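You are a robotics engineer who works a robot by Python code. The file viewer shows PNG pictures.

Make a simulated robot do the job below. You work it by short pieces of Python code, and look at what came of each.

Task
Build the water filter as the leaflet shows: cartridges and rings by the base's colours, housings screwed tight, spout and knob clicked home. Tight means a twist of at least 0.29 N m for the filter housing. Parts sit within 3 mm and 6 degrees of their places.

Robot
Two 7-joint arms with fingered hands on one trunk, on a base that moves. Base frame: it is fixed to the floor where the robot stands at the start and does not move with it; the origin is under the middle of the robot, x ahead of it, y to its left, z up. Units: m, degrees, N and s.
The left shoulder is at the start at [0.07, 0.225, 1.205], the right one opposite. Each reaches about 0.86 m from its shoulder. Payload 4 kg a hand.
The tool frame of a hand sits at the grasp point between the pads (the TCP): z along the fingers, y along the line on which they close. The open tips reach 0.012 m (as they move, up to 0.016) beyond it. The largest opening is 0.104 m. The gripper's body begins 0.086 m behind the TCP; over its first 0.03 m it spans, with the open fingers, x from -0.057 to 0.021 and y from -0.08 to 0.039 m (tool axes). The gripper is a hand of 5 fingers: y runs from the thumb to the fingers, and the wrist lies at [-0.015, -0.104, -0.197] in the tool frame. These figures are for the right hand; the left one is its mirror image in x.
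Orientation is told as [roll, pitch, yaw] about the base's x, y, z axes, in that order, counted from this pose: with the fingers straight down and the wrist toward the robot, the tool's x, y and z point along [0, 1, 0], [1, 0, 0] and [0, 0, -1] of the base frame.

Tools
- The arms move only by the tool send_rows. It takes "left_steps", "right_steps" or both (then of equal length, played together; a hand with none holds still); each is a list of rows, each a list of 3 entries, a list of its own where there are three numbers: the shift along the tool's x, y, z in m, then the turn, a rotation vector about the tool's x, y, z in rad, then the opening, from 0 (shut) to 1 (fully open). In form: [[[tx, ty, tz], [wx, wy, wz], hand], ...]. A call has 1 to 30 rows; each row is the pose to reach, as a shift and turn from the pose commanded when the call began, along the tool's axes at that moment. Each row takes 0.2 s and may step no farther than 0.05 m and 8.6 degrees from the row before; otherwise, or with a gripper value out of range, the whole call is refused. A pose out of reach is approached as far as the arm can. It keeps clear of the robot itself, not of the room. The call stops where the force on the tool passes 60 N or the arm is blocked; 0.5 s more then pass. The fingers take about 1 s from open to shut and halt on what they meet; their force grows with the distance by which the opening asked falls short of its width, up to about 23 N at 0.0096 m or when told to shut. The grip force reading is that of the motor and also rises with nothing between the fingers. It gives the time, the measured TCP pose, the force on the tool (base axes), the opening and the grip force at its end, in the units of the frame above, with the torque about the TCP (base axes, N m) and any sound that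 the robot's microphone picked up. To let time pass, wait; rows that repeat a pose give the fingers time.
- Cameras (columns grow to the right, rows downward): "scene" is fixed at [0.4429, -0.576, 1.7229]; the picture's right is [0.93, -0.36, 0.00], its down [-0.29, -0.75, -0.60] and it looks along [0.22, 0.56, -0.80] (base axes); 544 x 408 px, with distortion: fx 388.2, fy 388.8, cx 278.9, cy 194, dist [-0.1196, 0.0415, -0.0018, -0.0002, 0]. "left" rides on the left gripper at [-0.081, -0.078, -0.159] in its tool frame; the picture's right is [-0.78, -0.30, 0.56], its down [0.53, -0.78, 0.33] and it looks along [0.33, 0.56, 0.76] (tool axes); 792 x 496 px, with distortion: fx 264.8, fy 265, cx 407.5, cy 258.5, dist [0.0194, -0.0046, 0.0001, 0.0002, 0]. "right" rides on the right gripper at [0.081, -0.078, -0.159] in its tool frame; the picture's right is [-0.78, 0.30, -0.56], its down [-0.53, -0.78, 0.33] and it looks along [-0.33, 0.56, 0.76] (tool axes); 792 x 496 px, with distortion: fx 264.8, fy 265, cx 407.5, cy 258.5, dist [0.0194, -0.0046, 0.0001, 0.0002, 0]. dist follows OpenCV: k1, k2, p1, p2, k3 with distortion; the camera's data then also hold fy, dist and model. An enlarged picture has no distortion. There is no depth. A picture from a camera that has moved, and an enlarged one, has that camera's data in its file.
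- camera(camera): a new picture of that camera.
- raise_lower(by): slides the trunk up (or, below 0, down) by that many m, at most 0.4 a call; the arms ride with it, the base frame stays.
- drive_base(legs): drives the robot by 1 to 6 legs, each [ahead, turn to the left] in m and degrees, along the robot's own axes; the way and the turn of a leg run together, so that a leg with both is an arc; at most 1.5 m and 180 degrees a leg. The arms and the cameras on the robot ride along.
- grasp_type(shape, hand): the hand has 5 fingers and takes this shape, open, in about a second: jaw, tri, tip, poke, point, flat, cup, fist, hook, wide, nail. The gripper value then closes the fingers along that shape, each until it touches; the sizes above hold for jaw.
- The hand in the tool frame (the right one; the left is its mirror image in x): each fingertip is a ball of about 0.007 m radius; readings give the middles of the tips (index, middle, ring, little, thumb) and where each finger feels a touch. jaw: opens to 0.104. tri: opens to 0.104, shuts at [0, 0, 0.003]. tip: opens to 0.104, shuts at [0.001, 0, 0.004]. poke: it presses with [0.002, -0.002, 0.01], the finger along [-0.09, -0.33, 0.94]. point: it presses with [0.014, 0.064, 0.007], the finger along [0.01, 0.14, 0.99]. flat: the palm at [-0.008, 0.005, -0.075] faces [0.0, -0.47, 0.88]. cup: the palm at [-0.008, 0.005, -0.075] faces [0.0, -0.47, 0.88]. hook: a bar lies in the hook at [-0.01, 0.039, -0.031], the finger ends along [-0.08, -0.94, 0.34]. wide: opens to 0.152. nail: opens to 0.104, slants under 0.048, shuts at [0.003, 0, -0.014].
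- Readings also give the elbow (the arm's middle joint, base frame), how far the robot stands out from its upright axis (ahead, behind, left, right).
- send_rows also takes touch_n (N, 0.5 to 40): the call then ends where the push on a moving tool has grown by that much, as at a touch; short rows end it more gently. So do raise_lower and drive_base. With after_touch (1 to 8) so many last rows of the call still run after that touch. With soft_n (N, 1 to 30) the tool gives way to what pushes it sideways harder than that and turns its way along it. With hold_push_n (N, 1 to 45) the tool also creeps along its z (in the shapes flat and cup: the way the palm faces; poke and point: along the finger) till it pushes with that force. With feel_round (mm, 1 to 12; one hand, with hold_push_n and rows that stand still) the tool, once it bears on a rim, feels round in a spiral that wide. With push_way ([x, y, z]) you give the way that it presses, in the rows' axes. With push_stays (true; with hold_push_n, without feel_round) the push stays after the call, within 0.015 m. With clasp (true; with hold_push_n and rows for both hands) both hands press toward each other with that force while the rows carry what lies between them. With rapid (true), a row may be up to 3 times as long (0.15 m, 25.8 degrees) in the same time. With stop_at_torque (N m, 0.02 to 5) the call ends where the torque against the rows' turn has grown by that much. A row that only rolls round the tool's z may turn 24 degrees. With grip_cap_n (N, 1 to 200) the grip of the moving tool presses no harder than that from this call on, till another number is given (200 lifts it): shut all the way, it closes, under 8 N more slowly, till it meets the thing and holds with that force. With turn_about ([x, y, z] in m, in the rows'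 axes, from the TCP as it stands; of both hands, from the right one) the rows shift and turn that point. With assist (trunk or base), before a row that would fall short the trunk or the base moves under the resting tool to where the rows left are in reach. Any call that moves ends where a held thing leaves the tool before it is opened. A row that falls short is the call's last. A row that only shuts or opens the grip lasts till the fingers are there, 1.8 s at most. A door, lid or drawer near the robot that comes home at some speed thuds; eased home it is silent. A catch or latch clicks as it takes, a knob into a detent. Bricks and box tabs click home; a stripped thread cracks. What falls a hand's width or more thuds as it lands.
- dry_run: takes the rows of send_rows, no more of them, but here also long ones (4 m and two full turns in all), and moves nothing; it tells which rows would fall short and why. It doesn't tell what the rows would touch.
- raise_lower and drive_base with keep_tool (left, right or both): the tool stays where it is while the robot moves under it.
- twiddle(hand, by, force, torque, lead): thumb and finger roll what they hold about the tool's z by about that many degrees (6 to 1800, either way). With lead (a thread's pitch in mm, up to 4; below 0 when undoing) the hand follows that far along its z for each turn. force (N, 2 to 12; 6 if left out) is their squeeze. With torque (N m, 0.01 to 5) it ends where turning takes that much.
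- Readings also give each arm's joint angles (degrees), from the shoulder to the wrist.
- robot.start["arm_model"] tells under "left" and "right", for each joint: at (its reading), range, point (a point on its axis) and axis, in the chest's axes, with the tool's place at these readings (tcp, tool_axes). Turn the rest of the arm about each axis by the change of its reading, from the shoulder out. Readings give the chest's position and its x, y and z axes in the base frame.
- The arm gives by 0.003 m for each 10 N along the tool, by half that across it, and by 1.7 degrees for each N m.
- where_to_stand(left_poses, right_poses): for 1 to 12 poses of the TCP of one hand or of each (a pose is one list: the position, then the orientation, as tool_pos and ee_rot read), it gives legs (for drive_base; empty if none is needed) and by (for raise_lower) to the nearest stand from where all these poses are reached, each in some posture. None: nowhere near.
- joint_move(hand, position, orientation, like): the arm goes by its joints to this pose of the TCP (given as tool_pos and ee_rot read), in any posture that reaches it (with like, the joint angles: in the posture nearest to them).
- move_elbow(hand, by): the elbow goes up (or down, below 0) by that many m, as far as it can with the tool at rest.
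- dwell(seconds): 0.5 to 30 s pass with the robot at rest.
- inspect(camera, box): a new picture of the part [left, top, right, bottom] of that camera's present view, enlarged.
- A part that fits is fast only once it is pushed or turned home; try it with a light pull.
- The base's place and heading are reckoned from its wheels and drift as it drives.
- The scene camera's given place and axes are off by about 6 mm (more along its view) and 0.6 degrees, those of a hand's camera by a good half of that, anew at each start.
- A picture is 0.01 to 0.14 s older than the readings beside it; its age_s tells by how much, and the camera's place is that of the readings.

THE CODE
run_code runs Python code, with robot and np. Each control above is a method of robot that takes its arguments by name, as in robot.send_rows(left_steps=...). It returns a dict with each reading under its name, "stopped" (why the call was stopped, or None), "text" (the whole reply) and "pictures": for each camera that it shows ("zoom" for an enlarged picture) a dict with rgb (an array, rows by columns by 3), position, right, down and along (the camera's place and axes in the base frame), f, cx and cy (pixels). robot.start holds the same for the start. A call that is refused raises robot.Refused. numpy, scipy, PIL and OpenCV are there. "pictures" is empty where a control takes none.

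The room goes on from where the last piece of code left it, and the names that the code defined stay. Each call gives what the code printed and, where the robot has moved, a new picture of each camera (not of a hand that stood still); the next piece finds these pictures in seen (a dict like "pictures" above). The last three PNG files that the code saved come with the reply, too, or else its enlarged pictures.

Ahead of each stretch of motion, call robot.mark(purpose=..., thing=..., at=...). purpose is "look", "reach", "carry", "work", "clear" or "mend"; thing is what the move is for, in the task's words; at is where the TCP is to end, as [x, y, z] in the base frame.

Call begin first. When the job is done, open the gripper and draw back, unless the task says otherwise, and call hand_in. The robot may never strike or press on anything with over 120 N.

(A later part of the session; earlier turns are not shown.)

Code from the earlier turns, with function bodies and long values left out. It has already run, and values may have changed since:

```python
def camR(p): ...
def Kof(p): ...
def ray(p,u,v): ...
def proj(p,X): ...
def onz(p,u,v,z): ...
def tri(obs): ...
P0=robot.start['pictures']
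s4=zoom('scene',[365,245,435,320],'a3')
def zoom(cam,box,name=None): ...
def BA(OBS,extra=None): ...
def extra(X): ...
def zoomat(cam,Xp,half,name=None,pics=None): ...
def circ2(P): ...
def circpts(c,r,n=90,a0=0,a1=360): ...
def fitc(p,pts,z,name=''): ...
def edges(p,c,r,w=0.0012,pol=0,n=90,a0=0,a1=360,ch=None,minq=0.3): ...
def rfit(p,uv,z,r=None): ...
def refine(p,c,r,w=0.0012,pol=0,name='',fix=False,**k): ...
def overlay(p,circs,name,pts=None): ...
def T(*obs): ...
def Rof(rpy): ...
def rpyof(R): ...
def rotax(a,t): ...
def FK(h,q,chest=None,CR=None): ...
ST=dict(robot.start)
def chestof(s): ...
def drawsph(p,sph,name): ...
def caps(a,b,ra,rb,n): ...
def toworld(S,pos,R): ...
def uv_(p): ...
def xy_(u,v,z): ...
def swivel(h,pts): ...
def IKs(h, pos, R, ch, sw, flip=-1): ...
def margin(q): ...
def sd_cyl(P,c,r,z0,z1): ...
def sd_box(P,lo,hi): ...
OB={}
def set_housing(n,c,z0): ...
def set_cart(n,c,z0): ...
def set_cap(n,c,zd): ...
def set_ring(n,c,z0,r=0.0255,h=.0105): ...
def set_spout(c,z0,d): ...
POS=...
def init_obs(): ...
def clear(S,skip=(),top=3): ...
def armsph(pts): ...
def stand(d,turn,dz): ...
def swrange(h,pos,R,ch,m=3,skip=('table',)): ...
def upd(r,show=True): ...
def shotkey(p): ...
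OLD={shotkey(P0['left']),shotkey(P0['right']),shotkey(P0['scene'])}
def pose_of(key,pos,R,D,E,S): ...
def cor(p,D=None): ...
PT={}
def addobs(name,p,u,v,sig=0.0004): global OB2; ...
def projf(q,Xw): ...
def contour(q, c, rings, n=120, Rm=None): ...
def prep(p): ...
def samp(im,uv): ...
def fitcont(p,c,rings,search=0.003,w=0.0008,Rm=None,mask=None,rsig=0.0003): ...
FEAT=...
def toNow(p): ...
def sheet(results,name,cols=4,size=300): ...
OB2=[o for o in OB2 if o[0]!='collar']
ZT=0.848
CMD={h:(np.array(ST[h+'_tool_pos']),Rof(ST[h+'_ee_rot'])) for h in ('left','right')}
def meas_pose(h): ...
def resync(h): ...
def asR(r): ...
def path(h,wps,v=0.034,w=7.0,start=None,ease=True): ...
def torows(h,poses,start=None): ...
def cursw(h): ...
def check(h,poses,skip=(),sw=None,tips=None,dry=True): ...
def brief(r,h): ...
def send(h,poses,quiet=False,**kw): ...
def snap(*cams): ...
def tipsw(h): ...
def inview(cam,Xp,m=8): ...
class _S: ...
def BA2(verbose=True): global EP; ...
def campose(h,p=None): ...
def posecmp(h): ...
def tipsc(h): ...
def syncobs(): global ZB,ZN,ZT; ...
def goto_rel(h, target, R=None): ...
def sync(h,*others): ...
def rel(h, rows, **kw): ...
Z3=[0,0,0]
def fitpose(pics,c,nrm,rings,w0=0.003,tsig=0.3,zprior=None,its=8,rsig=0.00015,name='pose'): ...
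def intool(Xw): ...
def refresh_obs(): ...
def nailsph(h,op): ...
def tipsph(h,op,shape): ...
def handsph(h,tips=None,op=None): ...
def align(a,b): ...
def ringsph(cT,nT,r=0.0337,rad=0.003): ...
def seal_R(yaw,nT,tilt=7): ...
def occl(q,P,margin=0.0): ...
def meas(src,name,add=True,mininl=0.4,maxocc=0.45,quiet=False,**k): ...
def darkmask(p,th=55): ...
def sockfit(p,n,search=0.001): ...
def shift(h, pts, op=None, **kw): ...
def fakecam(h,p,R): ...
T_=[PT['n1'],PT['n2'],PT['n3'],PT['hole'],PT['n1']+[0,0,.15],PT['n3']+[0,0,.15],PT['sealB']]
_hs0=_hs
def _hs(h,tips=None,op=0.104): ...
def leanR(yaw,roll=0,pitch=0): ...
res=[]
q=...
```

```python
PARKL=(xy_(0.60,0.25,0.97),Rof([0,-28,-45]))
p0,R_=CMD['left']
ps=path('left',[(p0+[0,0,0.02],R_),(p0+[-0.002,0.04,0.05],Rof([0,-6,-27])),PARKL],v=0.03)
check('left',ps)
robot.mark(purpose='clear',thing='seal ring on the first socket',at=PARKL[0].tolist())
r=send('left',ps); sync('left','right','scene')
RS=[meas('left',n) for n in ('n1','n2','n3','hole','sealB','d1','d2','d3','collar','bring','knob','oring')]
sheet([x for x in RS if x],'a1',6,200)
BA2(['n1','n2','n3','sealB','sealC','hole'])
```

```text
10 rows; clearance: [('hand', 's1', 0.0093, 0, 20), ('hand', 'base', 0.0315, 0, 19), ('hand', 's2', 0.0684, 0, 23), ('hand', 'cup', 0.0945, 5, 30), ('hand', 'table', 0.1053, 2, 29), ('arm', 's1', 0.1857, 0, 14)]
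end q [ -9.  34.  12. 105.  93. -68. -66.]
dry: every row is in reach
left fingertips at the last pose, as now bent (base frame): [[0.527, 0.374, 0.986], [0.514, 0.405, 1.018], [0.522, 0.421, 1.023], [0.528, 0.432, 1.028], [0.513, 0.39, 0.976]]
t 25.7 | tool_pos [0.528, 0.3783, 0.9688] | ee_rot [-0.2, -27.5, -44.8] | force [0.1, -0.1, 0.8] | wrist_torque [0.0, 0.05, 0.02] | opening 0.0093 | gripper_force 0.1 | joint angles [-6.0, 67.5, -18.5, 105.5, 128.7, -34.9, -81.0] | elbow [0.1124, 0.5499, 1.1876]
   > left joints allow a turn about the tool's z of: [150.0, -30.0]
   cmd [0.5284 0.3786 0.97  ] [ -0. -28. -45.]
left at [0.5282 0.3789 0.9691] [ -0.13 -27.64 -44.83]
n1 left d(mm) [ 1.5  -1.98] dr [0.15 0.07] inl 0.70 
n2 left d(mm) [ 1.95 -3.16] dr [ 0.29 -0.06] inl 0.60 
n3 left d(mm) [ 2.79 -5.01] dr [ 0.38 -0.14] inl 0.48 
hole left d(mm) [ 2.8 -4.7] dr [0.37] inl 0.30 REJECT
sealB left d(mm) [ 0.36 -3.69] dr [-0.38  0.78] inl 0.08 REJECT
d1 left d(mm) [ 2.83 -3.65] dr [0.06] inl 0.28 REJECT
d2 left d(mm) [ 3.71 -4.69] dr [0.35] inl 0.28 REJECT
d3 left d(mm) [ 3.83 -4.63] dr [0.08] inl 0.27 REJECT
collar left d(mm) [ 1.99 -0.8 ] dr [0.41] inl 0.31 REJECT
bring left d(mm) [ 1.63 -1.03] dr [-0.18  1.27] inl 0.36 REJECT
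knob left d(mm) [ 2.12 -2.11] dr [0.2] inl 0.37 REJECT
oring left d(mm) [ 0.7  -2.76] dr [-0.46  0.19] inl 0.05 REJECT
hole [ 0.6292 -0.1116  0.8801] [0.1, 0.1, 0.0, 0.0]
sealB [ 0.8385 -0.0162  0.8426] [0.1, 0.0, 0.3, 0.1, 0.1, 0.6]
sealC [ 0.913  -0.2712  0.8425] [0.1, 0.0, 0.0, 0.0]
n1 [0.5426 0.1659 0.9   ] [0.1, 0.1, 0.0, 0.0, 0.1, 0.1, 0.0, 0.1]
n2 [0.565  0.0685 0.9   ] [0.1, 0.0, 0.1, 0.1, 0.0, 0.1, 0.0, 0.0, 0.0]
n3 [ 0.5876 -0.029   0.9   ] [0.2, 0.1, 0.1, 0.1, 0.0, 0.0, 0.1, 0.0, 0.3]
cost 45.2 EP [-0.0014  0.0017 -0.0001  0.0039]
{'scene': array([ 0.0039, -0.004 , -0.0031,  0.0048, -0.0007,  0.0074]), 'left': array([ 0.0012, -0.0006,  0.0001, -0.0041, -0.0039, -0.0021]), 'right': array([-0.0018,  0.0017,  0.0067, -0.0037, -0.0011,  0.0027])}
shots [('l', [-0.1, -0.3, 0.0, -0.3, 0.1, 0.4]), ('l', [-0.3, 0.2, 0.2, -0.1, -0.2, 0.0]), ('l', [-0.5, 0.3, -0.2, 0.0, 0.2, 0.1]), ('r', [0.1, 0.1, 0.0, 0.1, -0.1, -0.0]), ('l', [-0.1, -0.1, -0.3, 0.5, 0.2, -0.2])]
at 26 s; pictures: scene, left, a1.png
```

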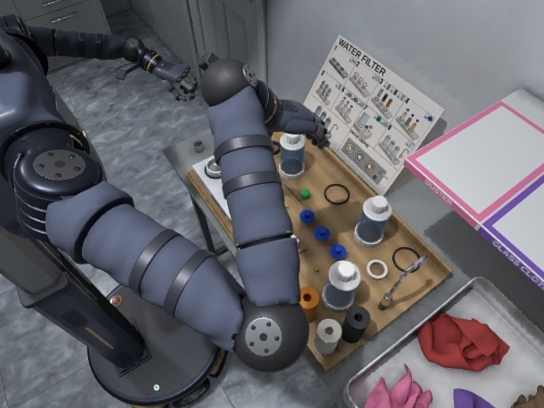

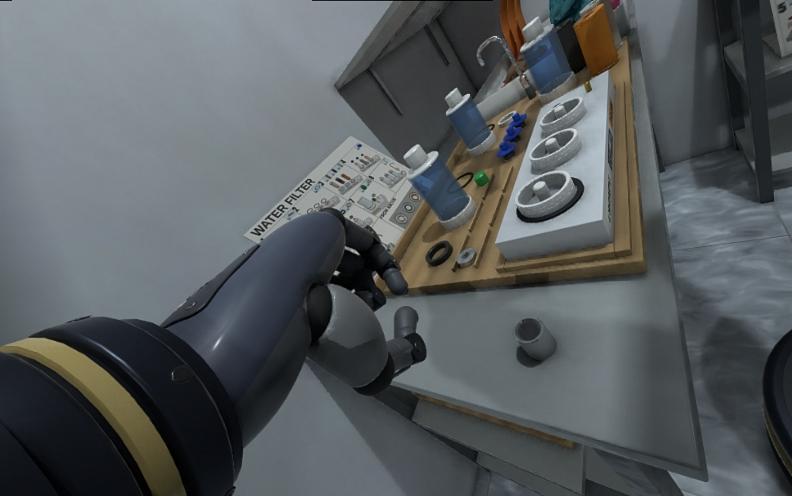

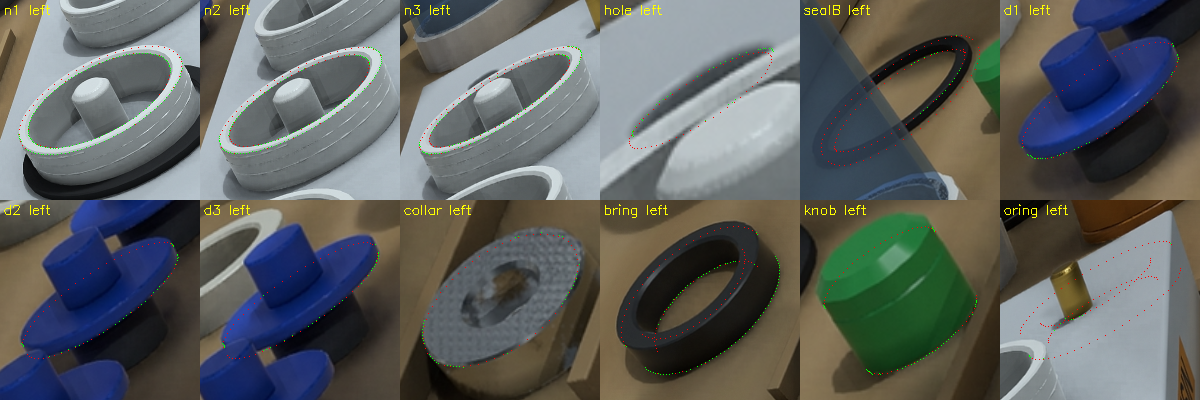

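```python
for n in ('d1','d2','d3'): FEAT[n]=[(0.0211,0.0015,-0.0015,'o')]
RS=[meas('left',n,search=0.002) for n in ('n1','n2','n3','d1','d2','d3','bring','knob')]
BA2(['n1','n2','n3','sealB','sealC','hole','d1']); refresh_obs()
sync('right')
RC=Rof([0,0,-1]); gC=POS['sealC']-0.034*RC[:,1]; gC[2]=ZT+0.010
hovC=gC+[0,0,0.025]
wps=[(xy_(0.69,-0.33,1.10),4,0.4),(xy_(0.745,-0.445,1.01),-1,0.2),(xy_(0.79,-0.461,0.93),-1,0.16),(hovC,-1,0.16)]
ps=path('right',wps,v=0.03)
ST['right_shape']='tip'
for sw in (-40,-70,-100): check('right',ps,sw=sw,dry=sw==-70)
```

```text
n1 left d(mm) [-0.05  0.08] dr [-0.13 -0.14] inl 0.67 
n2 left d(mm) [ 0.13 -0.34] dr [ 0.09 -0.28] inl 0.53 
n3 left d(mm) [ 0.49 -0.72] dr [ 0.13 -0.47] inl 0.46 
d1 left d(mm) [ 1.86 -2.23] dr [0.07] inl 0.41 
d2 left d(mm) [ 1.82 -2.49] dr [0.09] inl 0.40 
d3 left d(mm) [ 2.04 -2.37] dr [0.16] inl 0.33 REJECT
bring left d(mm) [-0.4   0.37] dr [-0.24  0.85] inl 0.37 REJECT
knob left d(mm) [-0.59  0.83] dr [0.08] inl 0.38 REJECT
hole [ 0.6293 -0.1115  0.88  ] [0.2, 0.1, 0.0, 0.0]
sealB [ 0.8385 -0.016   0.8426] [0.1, 0.0, 0.3, 0.1, 0.1, 0.4]
sealC [ 0.913  -0.2709  0.8425] [0.1, 0.0, 0.0, 0.0]
n1 [0.5426 0.1661 0.8998] [0.1, 0.0, 0.0, 0.0, 0.1, 0.2, 0.0, 0.1]
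d1 [ 0.724  -0.064   0.8586] [0.2, 0.1, 0.1, 0.1, 0.1, 0.5, 0.5, 0.3]
n2 [0.5651 0.0686 0.8999] [0.1, 0.0, 0.1, 0.1, 0.0, 0.1, 0.0, 0.0, 0.1]
n3 [ 0.5876 -0.0289  0.8998] [0.1, 0.1, 0.1, 0.1, 0.1, 0.1, 0.1, 0.0, 0.1]
cost 46.8 EP [-0.0014  0.0017 -0.0001  0.0039]
{'scene': array([ 0.0041, -0.0037, -0.0027,  0.005 , -0.0009,  0.0071]), 'left': array([ 0.001 , -0.0005,  0.0003, -0.0045, -0.0031, -0.0023]), 'right': array([-0.0018,  0.0017,  0.0068, -0.0035, -0.0014,  0.0025])}
shots [('l', [-0.2, -0.3, 0.1, -0.4, -0.1, 0.4]), ('l', [-0.3, 0.2, 0.2, -0.2, -0.3, 0.0]), ('l', [-0.5, 0.3, -0.2, 0.0, 0.2, 0.1]), ('r', [0.1, 0.1, 0.0, 0.1, -0.1, -0.0]), ('l', [0.0, -0.1, -0.3, 0.9, 0.7, -0.2])]
spout holder c [ 0.7914 -0.3564] z 0.8411017527170142 D 0.0196 err 0.0003
ZT,ZB,ZN 0.8411017527170142 0.8799984523182606 0.8998041569331466 wall 0.8807354855003275
right at [ 0.6337 -0.1237  1.2109] [-0.05 -0.01 13.13]
18 rows; clearance: [('hand', 'spout', 0.0099, 16, 5), ('hand', 'rw', 0.0172, 17, 32), ('hand', 'shelf', 0.0205, 7, 6), ('hand', 'table', 0.0243, 17, 25), ('arm', 'shelf', 0.035, 13, 14), ('arm', 'h3', 0.0365, 17, 13)]
end q [ 28.  33. -13.  65.  27. -54.  13.]
18 rows; clearance: [('hand', 'spout', 0.0099, 16, 5), ('hand', 'rw', 0.0172, 17, 32), ('hand', 'shelf', 0.0205, 7, 6), ('hand', 'table', 0.0243, 17, 25), ('arm', 'shelf', 0.035, 13, 14), ('arm', 'spout', 0.0414, 17, 14)]
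end q [ 38.  47. -45.  65.  41. -45.  31.]
dry: every row is in reach
right fingertips at the last pose, as now bent (base frame): [[0.937, -0.266, 0.872], [0.938, -0.283, 0.871], [0.938, -0.3, 0.875], [0.936, -0.315, 0.894], [0.82, -0.27, 0.873]]
18 rows; clearance: [('hand', 'spout', 0.0099, 16, 5), ('hand', 'rw', 0.0172, 17, 32), ('hand', 'shelf', 0.0205, 7, 6), ('hand', 'table', 0.0243, 17, 25), ('arm', 'shelf', 0.035, 13, 14), ('arm', 'spout', 0.0414, 17, 14)]
end q [ 60.  53. -88.  65.  52. -33.  49.]
at 26 s; pictures: scene, 195_zoom.png, 196_zoom.png, 197_zoom.png
```

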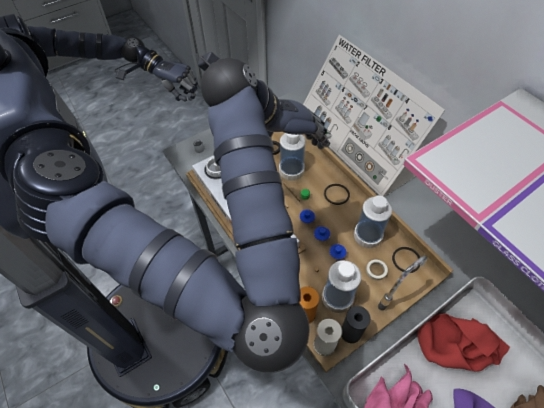

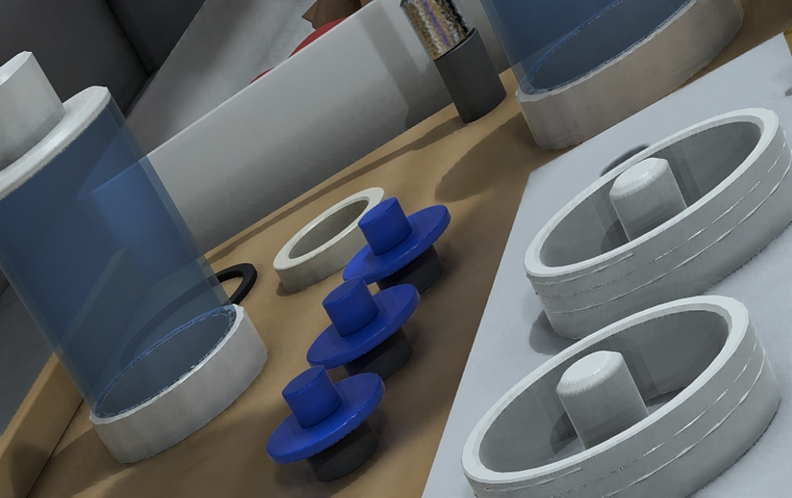

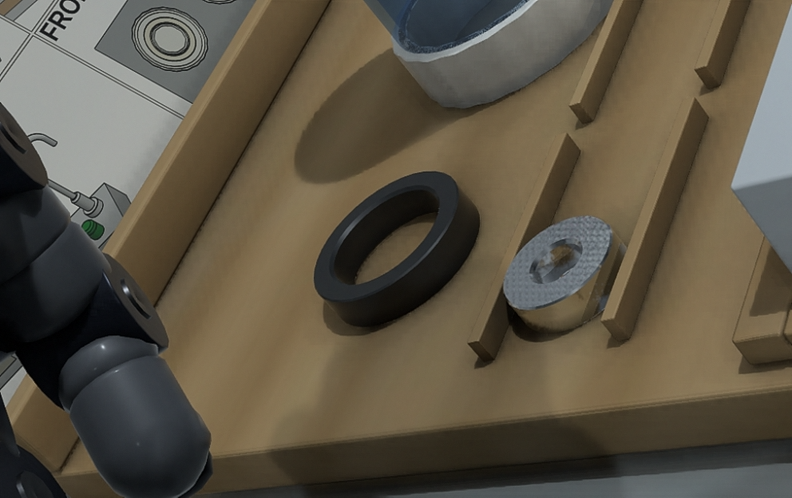

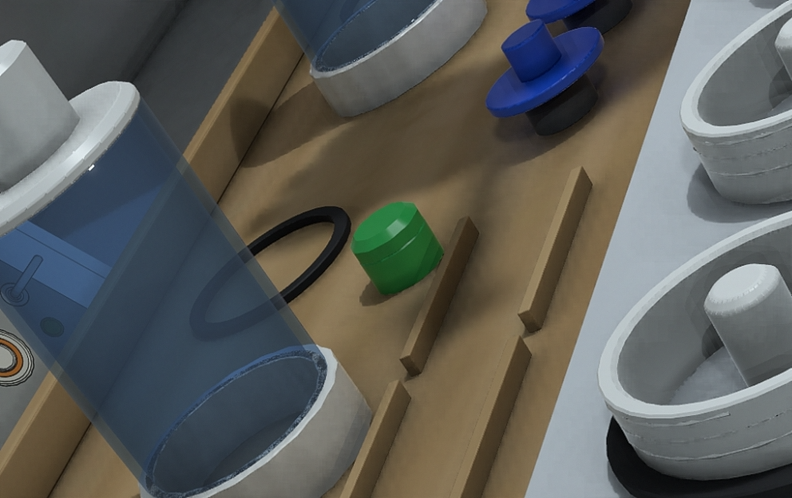

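```python
OB2=[o for o in OB2 if not(o[0] in('d1','d2','d3') and o[1][0]=='left' and o[1] not in OLD)]
sp=zoom('left',[440,5,590,115]); 
overlay(sp,[(np.r_[POS['h2'][:2],ZT+.154],0.0175),(np.r_[POS['h2'][:2],ZT+.125],0.035),(np.r_[POS['h2'][:2],ZT],0.038),(np.r_[POS['h3'][:2],ZT+.154],0.0175),(np.r_[POS['h3'][:2],ZT],0.038)],'a1',OB['spout'][0][1])
sf=zoom('left',[320,0,520,130])
overlay(sf,[],'a2',[xy_(u,v,zz) for u in (0.742,0.8,0.9,1.0) for v in (-0.406,-0.5) for zz in (1.195,1.23)])
overlay(s4,[],'a3',OB['spout'][0][1])
```

```text
at 26 s; pictures: a1.png, a2.png, a3.png
```

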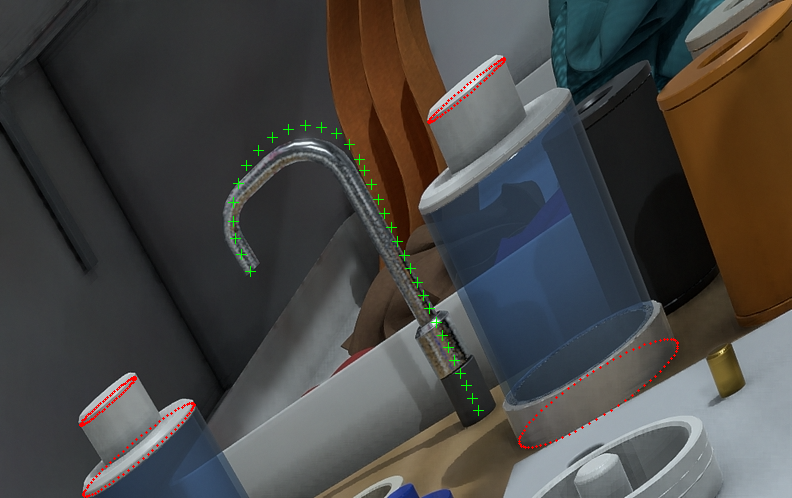

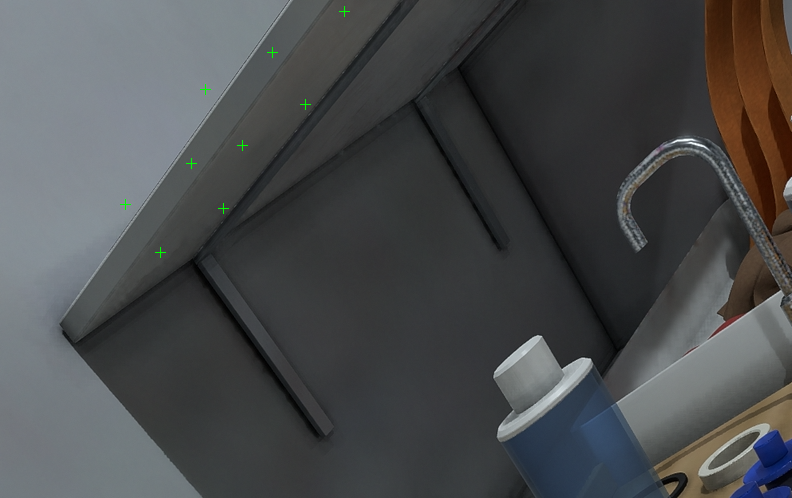

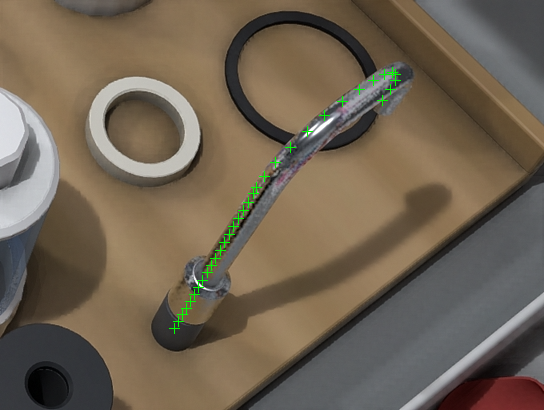

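```python
robot.mark(purpose='reach',thing='seal ring (right)',at=gC.tolist())
r=upd(robot.grasp_type(shape='tip',hand='right'),False); print(r['right_fingertips'])
RS=[meas('right',n) for n in ('n1','n2','n3','sealB','sealC','oring')]
r=send('right',ps); print(r['right_fingertips'],cursw('right')); sync('right','left','scene')
RS=[meas('right',n) for n in ('sealC','wring','d1','d2','d3','sealB','knob')]+[meas('scene',n) for n in ('n1','n2','n3')]
sheet([x for x in RS if x],'a1',5,240)
z=zoomat('right',CMD['right'][0]+[0.01,0,-0.01],0.045,'a2')
```

```text
[[-0.0002, 0.0576, 0.0032], [-0.0091, -0.0031, -0.043], [-0.0249, -0.0072, -0.0513], [-0.0369, -0.0091, -0.0566], [-0.0011, -0.0591, 0.0021]]
n1 right d(mm) [-0.16 -0.36] dr [0.27 0.01] inl 0.93 
n2 right d(mm) [-0.04 -0.54] dr [0.21 0.  ] inl 0.89 
n3 right d(mm) [ 0.11 -0.62] dr [ 0.23 -0.02] inl 0.85 
sealB right d(mm) [ 0.53 -0.44] dr [-0.07  0.15] inl 0.99 
sealC right d(mm) [ 0.82 -0.71] dr [-0.17  0.11] inl 0.92 
oring right d(mm) [ 0.24 -0.81] dr [0.09 0.17] inl 0.78 
t 30.6 | tool_pos [0.8793, -0.272, 0.8752] | ee_rot [0.1, 0.0, -1.0] | force [0.2, 0.0, -0.4] | wrist_torque [-0.01, -0.02, 0.02] | opening 0.016 | gripper_force 0.0 | joint angles [42.3, 48.9, -53.9, 64.1, 44.1, -42.0, 34.3] | elbow [0.493, -0.3796, 1.1623]
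   > right joints allow a turn about the tool's z of: [90.0, -60.0]
   cmd [ 0.879  -0.2703  0.8761] [ 0.  0. -1.]
[[0.0001, 0.0144, 0.0032], [-0.0085, -0.0033, -0.047], [-0.0248, -0.0066, -0.0564], [-0.0372, -0.008, -0.0618], [-0.0002, -0.0156, 0.0032]] -76.82582939549076
right at [ 0.8788 -0.271   0.8746] [-0.01  0.06 -1.1 ]
sealC right d(mm) [-0.47  0.18] dr [-0.29 -0.19] inl 0.75 
wring right d(mm) [-0.03  0.22] dr [ 0.04 -0.03] inl 0.85 
n1 scene d(mm) [ 0.22 -0.15] dr [-0.09  0.03] inl 0.68 
n2 scene d(mm) [ 0.01 -0.24] dr [-0.07  0.03] inl 0.78 
n3 scene d(mm) [ 0.1  -0.07] dr [-0.08  0.01] inl 0.76
at 31 s; pictures: scene, right, a1.png, a2.png
```

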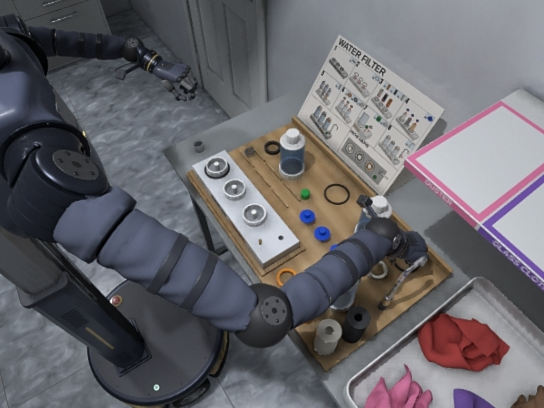

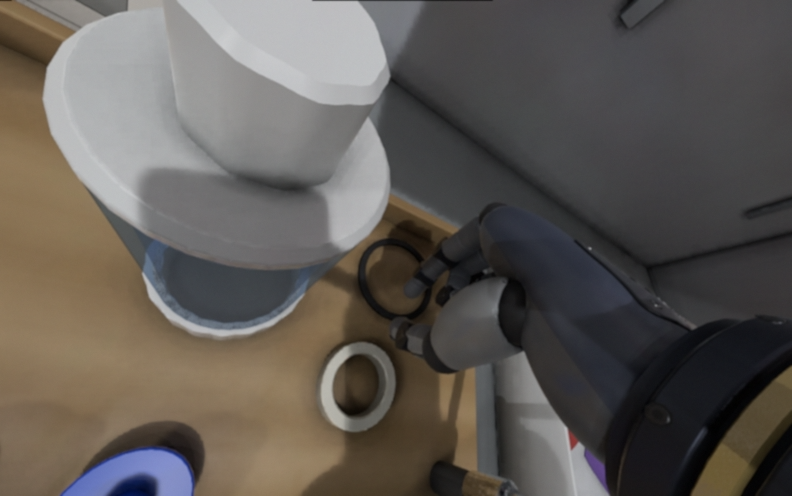

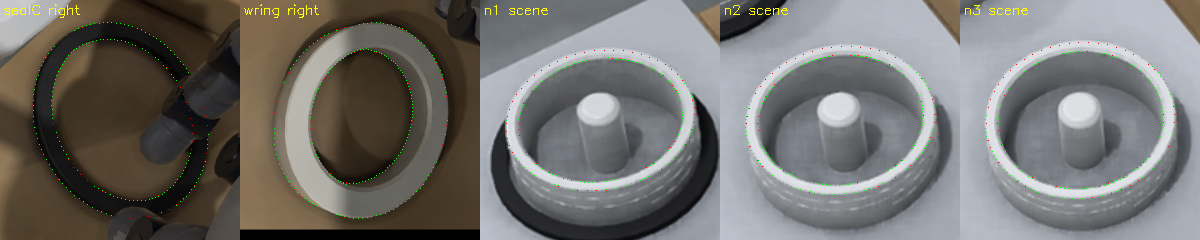

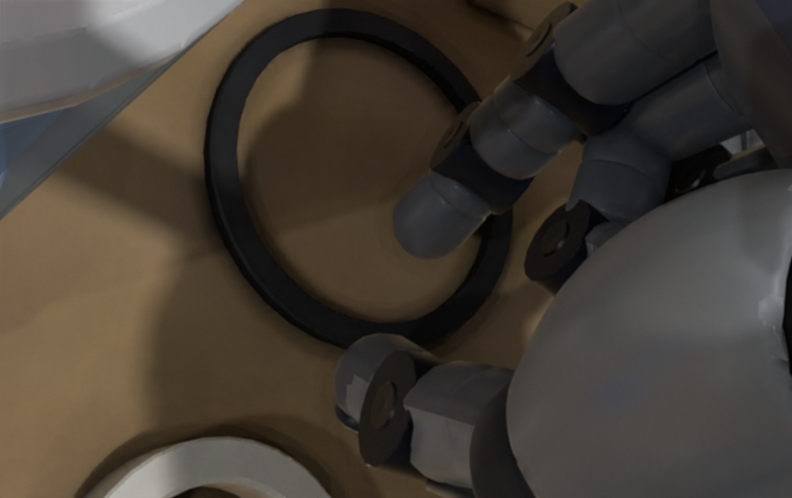

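```python
BA2(False)
band=PT['sealC']-0.0341*RC[:,1]
sync('right')
tgt=band-RC@np.array([0,-0.0006,0]); tgt[2]=ZT+0.0102+0.002
ps=path('right',[([tgt[0],tgt[1],tgt[2]+0.012],RC,0.12),(tgt,RC,0.12)],v=0.012)
r=send('right',ps)
r=rel('right',[[Z3,Z3,0.12]]*5,hold_push_n=3); print(r['right_fingertips'])
z=zoomat('right',CMD['right'][0]+[0.005,0,-0.005],0.03,'a2')
```

```text
right at [ 0.8788 -0.271   0.8746] [-0.01  0.06 -1.1 ]
t 31.8 | tool_pos [0.8811, -0.2705, 0.8538] | ee_rot [0.0, -0.1, -1.0] | force [0.3, -0.5, 0.1] | wrist_torque [0.01, -0.03, 0.01] | opening 0.0129 | gripper_force 0.0 | joint angles [41.6, 46.5, -54.1, 60.2, 43.3, -39.3, 33.6] | elbow [0.4958, -0.3716, 1.1542]
   > right joints allow a turn about the tool's z of: [80.0, -10.0]
   cmd [ 0.8798 -0.2707  0.8533] [ 0.  0. -1.]
t 32.9 | tool_pos [0.8806, -0.2706, 0.8521] | ee_rot [0.0, -0.4, -1.1] | force [0.0, -0.3, 4.6] | wrist_torque [0.04, -0.04, -0.05] | opening 0.0135 | gripper_force 0.1 | joint angles [41.5, 46.1, -54.0, 59.5, 43.2, -38.7, 33.4] | elbow [0.4936, -0.3669, 1.1516]
   > left_mean force: [-0.01, 0.11, -0.3]
   > right_mean force: [-0.07, 0.03, 1.7]
   > right_touch: [[0.0027, 0.0144, 0.0121], -, -, -, -]
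   > right joints allow a turn about the tool's z of: [80.0, -10.0]
right at [ 0.8801 -0.2695  0.8522] [ 0.01 -0.34 -0.97]
[[0.001, 0.0128, 0.0033], [-0.0085, -0.0033, -0.047], [-0.0248, -0.0066, -0.0564], [-0.0368, -0.0084, -0.0615], [0.0005, -0.0145, 0.003]]
at 33 s; pictures: scene, right, a2.png
```

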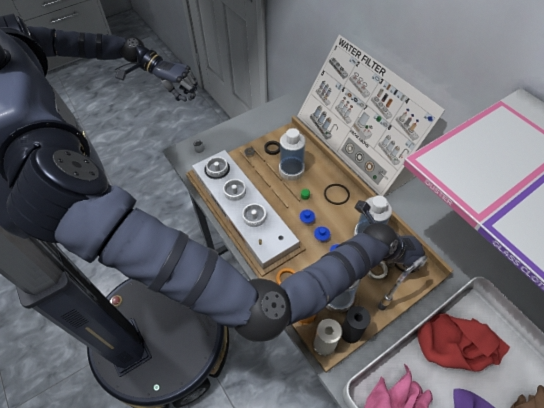

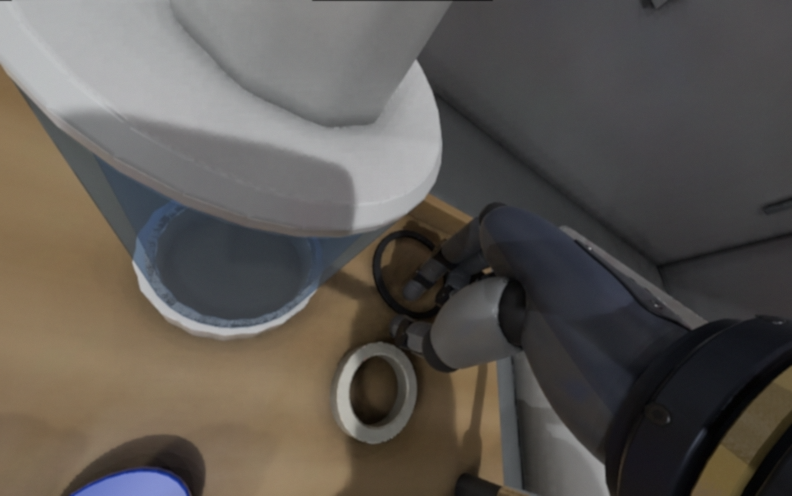

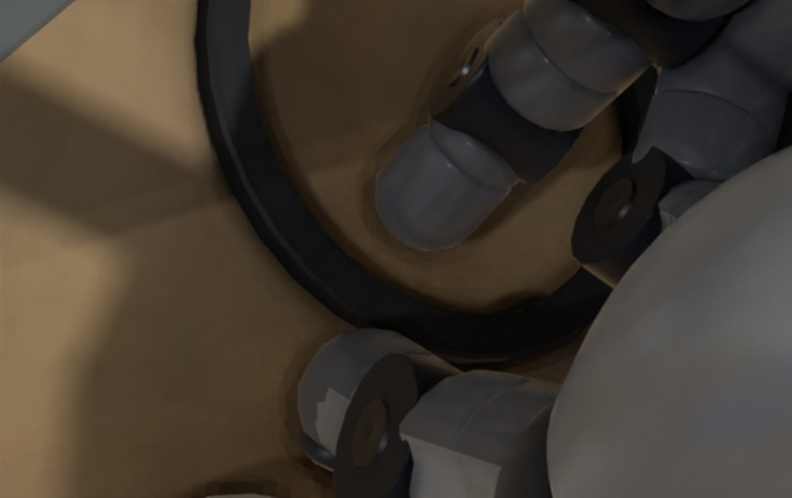

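```python
r=rel('right',[[Z3,Z3,0.0]]*3,hold_push_n=3,grip_cap_n=5); print(r['right_fingertips'])
z=zoomat('right',CMD['right'][0]+[0.005,0,-0.005],0.03,'a2')
```

```text
t 34.4 | tool_pos [0.8802, -0.2706, 0.8522] | ee_rot [0.0, -0.3, -1.1] | force [0.4, -0.3, 2.5] | wrist_torque [-0.03, -0.04, -0.01] | opening 0.0002 | gripper_force 4.6 | joint angles [41.5, 46.2, -54.0, 59.5, 43.3, -38.8, 33.4] | elbow [0.4936, -0.3669, 1.1516]
   > left_mean force: [0.04, 0.03, 0.18]
   > right_mean force: [1.07, -0.19, 2.82]
   > right_touch: [[0.0017, 0.0013, 0.0076], -, -, -, [0.0013, -0.0018, 0.0062]]
   > right joints allow a turn about the tool's z of: [80.0, -10.0]
right at [ 0.8797 -0.2695  0.8521] [-0.   -0.25 -0.96]
[[0.0014, 0.0031, 0.0034], [-0.0093, -0.0037, -0.0517], [-0.0249, -0.007, -0.059], [-0.0364, -0.0078, -0.0661], [0.0005, -0.0057, 0.0025]]
at 34 s; pictures: scene, right, a2.png
```

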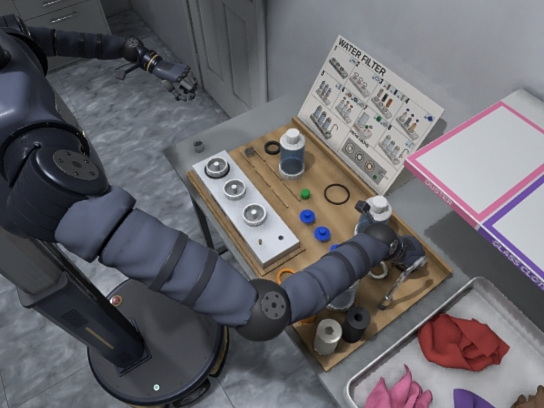

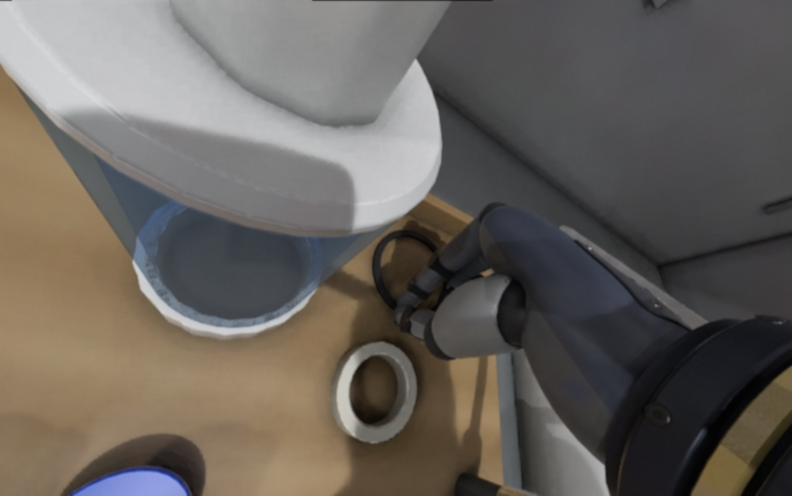

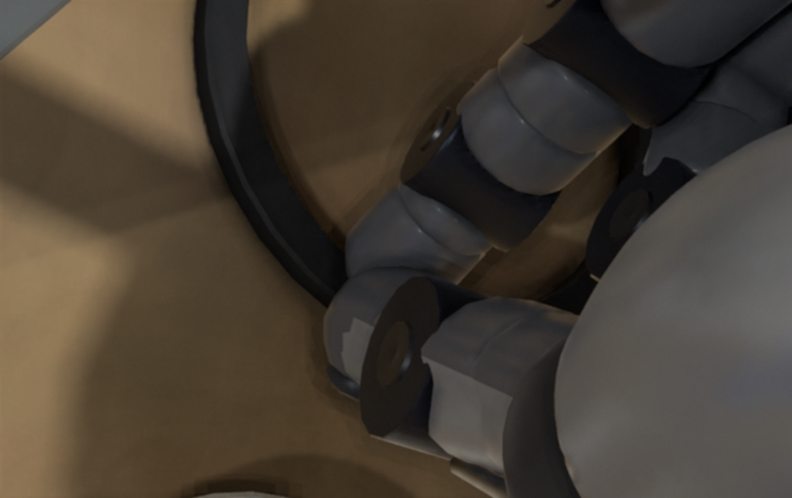

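```python
r=rel('right',[[[0,0,-0.005],Z3,0.0],[[0,0,-0.010],Z3,0.0]]); print(r['right_fingertips'])
z=zoomat('right',CMD['right'][0]+[0.02,0,-0.01],0.045,'a2')
res=meas('right','sealC',add=False)
```

```text
t 35.3 | tool_pos [0.8789, -0.2698, 0.8614] | ee_rot [0.0, -0.1, -0.9] | force [-0.6, -0.2, -0.1] | wrist_torque [0.04, -0.01, -0.03] | opening 0.0001 | gripper_force 5.3 | joint angles [41.6, 47.3, -53.7, 61.9, 43.1, -40.4, 34.2] | elbow [0.4904, -0.3737, 1.1517]
   > right joints allow a turn about the tool's z of: [80.0, -20.0]
right at [ 0.8785 -0.2684  0.8627] [-0.16 -0.07 -1.02]
[[0.0023, 0.002, 0.0034], [-0.0092, -0.0028, -0.0566], [-0.0251, -0.0048, -0.0646], [-0.0371, -0.0055, -0.0695], [0.0005, -0.0057, 0.0025]]
sealC right d(mm) [ 0.34 -0.28] dr [0.16 0.09] inl 0.59
at 35 s; pictures: scene, right, a2.png
```

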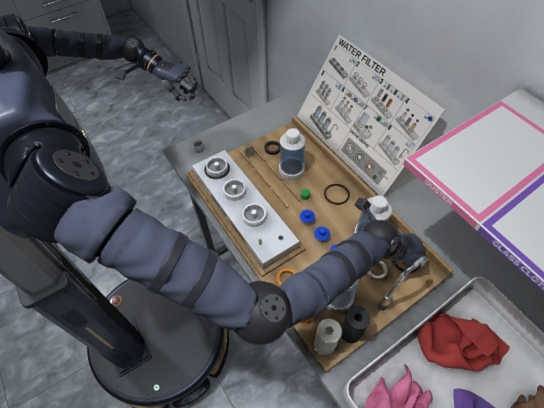

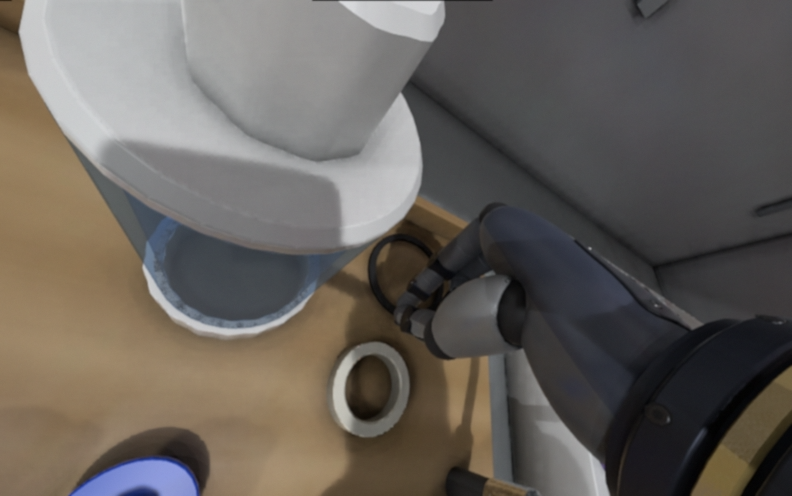

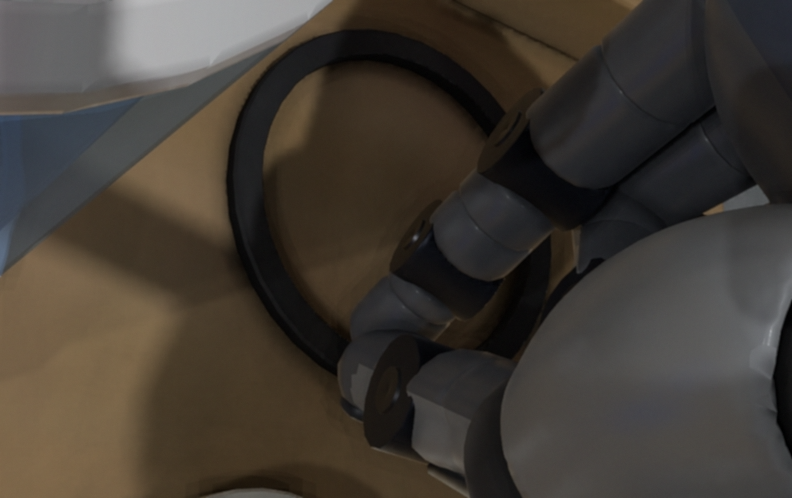

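```python
robot.mark(purpose='mend',thing='white ring, to make room at the right seal',at=(CMD['right'][0]-[0,0,0.006]).tolist())
r=rel('right',[[[0,0,0.002],Z3,0.12],[[0,0,0.0055],Z3,0.22]]+[[[0,0,0.0055],Z3,o] for o in (0.35,0.48,0.61,0.74,0.87,1.0)]); print(r['right_fingertips'])
z=zoomat('right',CMD['right'][0]+[-0.03,0,-0.015],0.09,'a2')
```

```text
t 43.6 | tool_pos [0.8812, -0.2705, 0.856] | ee_rot [0.0, -0.1, -0.9] | force [0.4, -0.2, -0.1] | wrist_torque [0.0, -0.01, 0.02] | opening 0.0955 | gripper_force 0.1 | joint angles [41.4, 46.8, -53.7, 60.8, 43.2, -39.7, 33.8] | elbow [0.4947, -0.3678, 1.1523]
   > left_mean force: [-0.03, -0.04, -0.1]
   > right_mean force: [0.0, 0.02, -0.04]
   > right joints allow a turn about the tool's z of: [80.0, -20.0]
right at [ 0.8783 -0.2704  0.8562] [-0.09 -0.12 -0.97]
[[0.0016, 0.0578, 0.0031], [-0.0085, -0.0046, -0.0473], [-0.0246, -0.0071, -0.0554], [-0.0373, -0.0091, -0.0621], [0.0006, -0.0588, 0.0007]]
at 44 s; pictures: scene, right, a2.png
```

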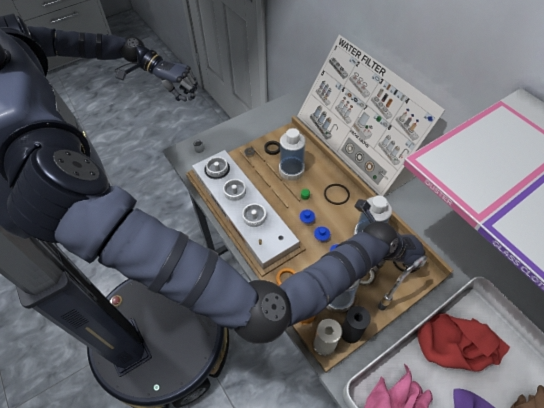

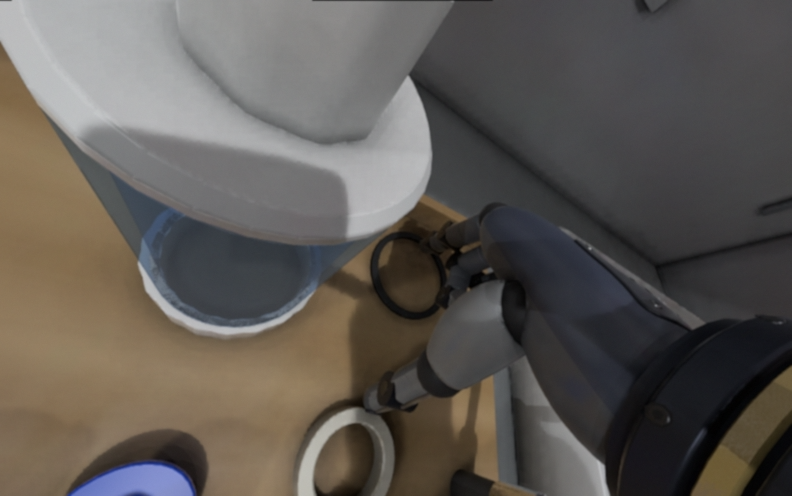

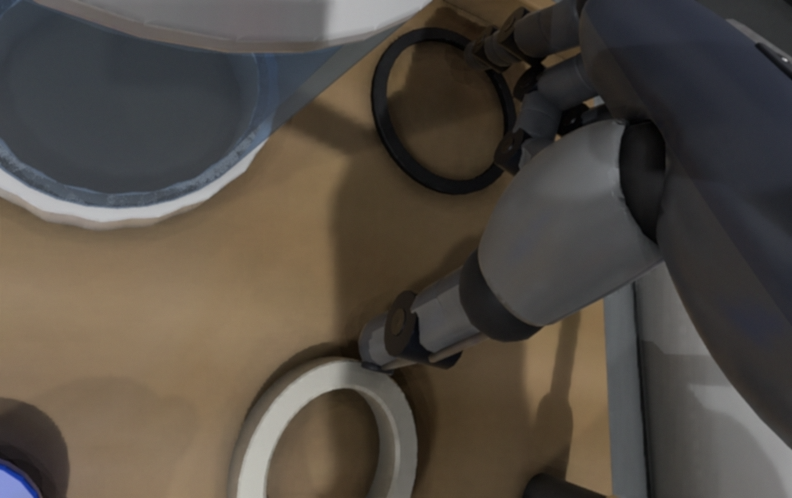

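```python
def forget(n,newpos):
    global OB2
    OB2=[o for o in OB2 if o[0]!=n]; PT[n]=np.array(newpos,float)
forget('wring',PT['wring']-0.041*RC[:,1])
RS=[meas('right','sealC',add=False),meas('right','wring',search=0.005,mininl=0.3)]
PT['wring']=RS[1][1]['c']; POS['rw']=PT['wring']; set_ring('rw',POS['rw'],ZT,0.026); print(uv_(PT['wring']))
sheet(RS,'a1',2,300)
robot.mark(purpose='reach',thing='seal ring (right)',at=[band[0],band[1],0.8335])
r=upd(robot.grasp_type(shape='nail',hand='right'),False); print(r['right_fingertips'])
band=RS[0][1]['c']-0.0341*RC[:,1]
tgt=band-RC@np.array([0.003,-0.0003,0]); tgt[2]=ZT-0.0075+0.003
p0=CMD['right'][0]
ps=path('right',[(p0+[0,0,0.002],RC,0.6),([tgt[0],tgt[1],p0[2]],RC,0.155),(tgt,RC,0.155)],v=0.012)
check('right',ps); print([(round(p[2],4),round(o,2)) for p,R,o in ps])
```

```text
sealC right d(mm) [-1.27 -1.  ] dr [-0.15 -0.11] inl 0.75 
wring right d(mm) [ 1.57 -1.68] dr [0.18 0.  ] inl 0.64 
[ 0.7054 -0.4392  0.8467]
[[0.0016, 0.0578, 0.0031], [-0.0085, -0.0046, -0.0473], [-0.0246, -0.0071, -0.0554], [-0.0373, -0.0091, -0.0621], [0.0006, -0.0588, 0.0007]]
7 rows; clearance: [('hand', 'table', 0.0028, 6, 19), ('hand', 'rw', 0.0044, 0, 32), ('arm', 'h3', 0.0118, 6, 13), ('hand', 'spout', 0.0119, 3, 4), ('arm', 'spout', 0.0242, 6, 14), ('arm', 'black', 0.0806, 6, 13)]
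end q [ 40.  45. -54.  57.  43. -37.  32.]
dry: every row is in reach
right fingertips at the last pose, as now bent (base frame): [[0.937, -0.275, 0.833], [0.876, -0.283, 0.883], [0.873, -0.3, 0.892], [0.872, -0.312, 0.898], [0.822, -0.273, 0.835]]
[(np.float64(0.8571), 0.89), (np.float64(0.8581), 0.66), (np.float64(0.858), 0.43), (np.float64(0.857), 0.2), (np.float64(0.8476), 0.15), (np.float64(0.8399), 0.15), (np.float64(0.8366), 0.15)]
at 47 s; pictures: scene, a1.png
```

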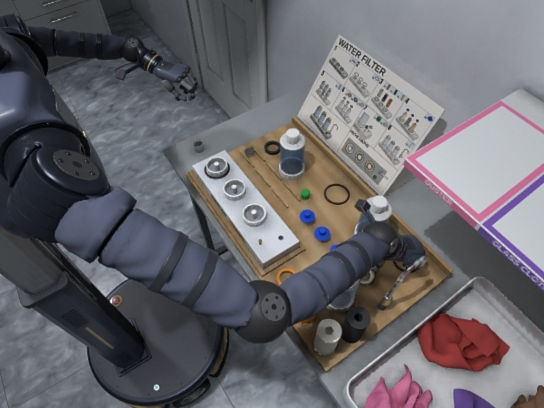

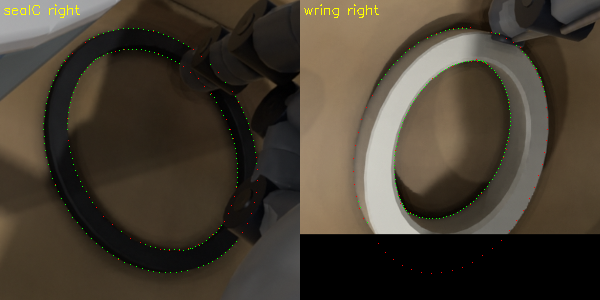

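```python
r=send('right',[(p0,CMD['right'][1],0.155)],grip_cap_n=200); print(r['right_fingertips'])
assert r['right_opening']<0.022
r=send('right',path('right',[(tgt,RC,0.155)],v=0.012),touch_n=3)
r=rel('right',[[Z3,Z3,0.155]]*5,hold_push_n=3); print(r['right_fingertips'])
z=zoomat('right',CMD['right'][0]+[0.005,0,0.008],0.035,'a2')
```

```text
t 51.0 | tool_pos [0.8812, -0.2705, 0.856] | ee_rot [0.0, -0.1, -0.9] | force [-0.3, -0.6, 0.0] | wrist_torque [-0.02, -0.01, 0.05] | opening 0.0167 | gripper_force 0.0 | joint angles [41.4, 46.8, -53.7, 60.8, 43.2, -39.7, 33.8] | elbow [0.4947, -0.3678, 1.1523]
   > left_mean force: [0.02, 0.03, 0.05]
   > right_mean force: [0.05, 0.19, 0.0]
   > right joints allow a turn about the tool's z of: [80.0, -20.0]
   cmd [ 0.8783 -0.2704  0.8562] [-0.09 -0.12 -0.97]
[[0.0032, 0.0155, -0.0138], [-0.0086, -0.0044, -0.0463], [-0.0246, -0.0071, -0.0554], [-0.0373, -0.0091, -0.0621], [0.0039, -0.0158, -0.0151]]
t 52.3 | tool_pos [0.8797, -0.2732, 0.8339] | ee_rot [0.0, 0.0, -0.9] | force [-0.2, 0.3, 0.0] | wrist_torque [-0.03, -0.02, -0.01] | opening 0.0162 | gripper_force 0.1 | joint angles [40.8, 44.6, -53.9, 56.1, 43.7, -36.5, 31.7] | elbow [0.495, -0.3626, 1.1433]
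   > right joints allow a turn about the tool's z of: [80.0, -10.0]
   cmd [ 0.8782 -0.2747  0.8366] [ 0.  0. -1.]
t 53.6 | tool_pos [0.8794, -0.2734, 0.8328] | ee_rot [0.1, -0.2, -0.9] | force [-1.1, -1.0, 3.4] | wrist_torque [0.0, 0.03, -0.01] | opening 0.0163 | gripper_force 0.1 | joint angles [40.7, 44.3, -53.9, 55.6, 43.6, -36.0, 31.7] | elbow [0.4948, -0.3602, 1.1456]
   > left_mean force: [0.01, 0.12, -0.04]
   > right_mean force: [0.4, 0.22, 1.66]
   > right_touch: [[0.0063, 0.0137, -0.0071], -, -, -, [0.0001, -0.0149, -0.0066]]
   > right joints allow a turn about the tool's z of: [80.0, -10.0]
right at [ 0.8806 -0.2723  0.8319] [ 0.01 -0.24 -0.97]
[[0.0028, 0.0147, -0.014], [-0.0077, -0.0044, -0.0468], [-0.0255, -0.0069, -0.0544], [-0.0374, -0.0086, -0.061], [0.0025, -0.0154, -0.0141]]
at 54 s; pictures: scene, right, a2.png
```

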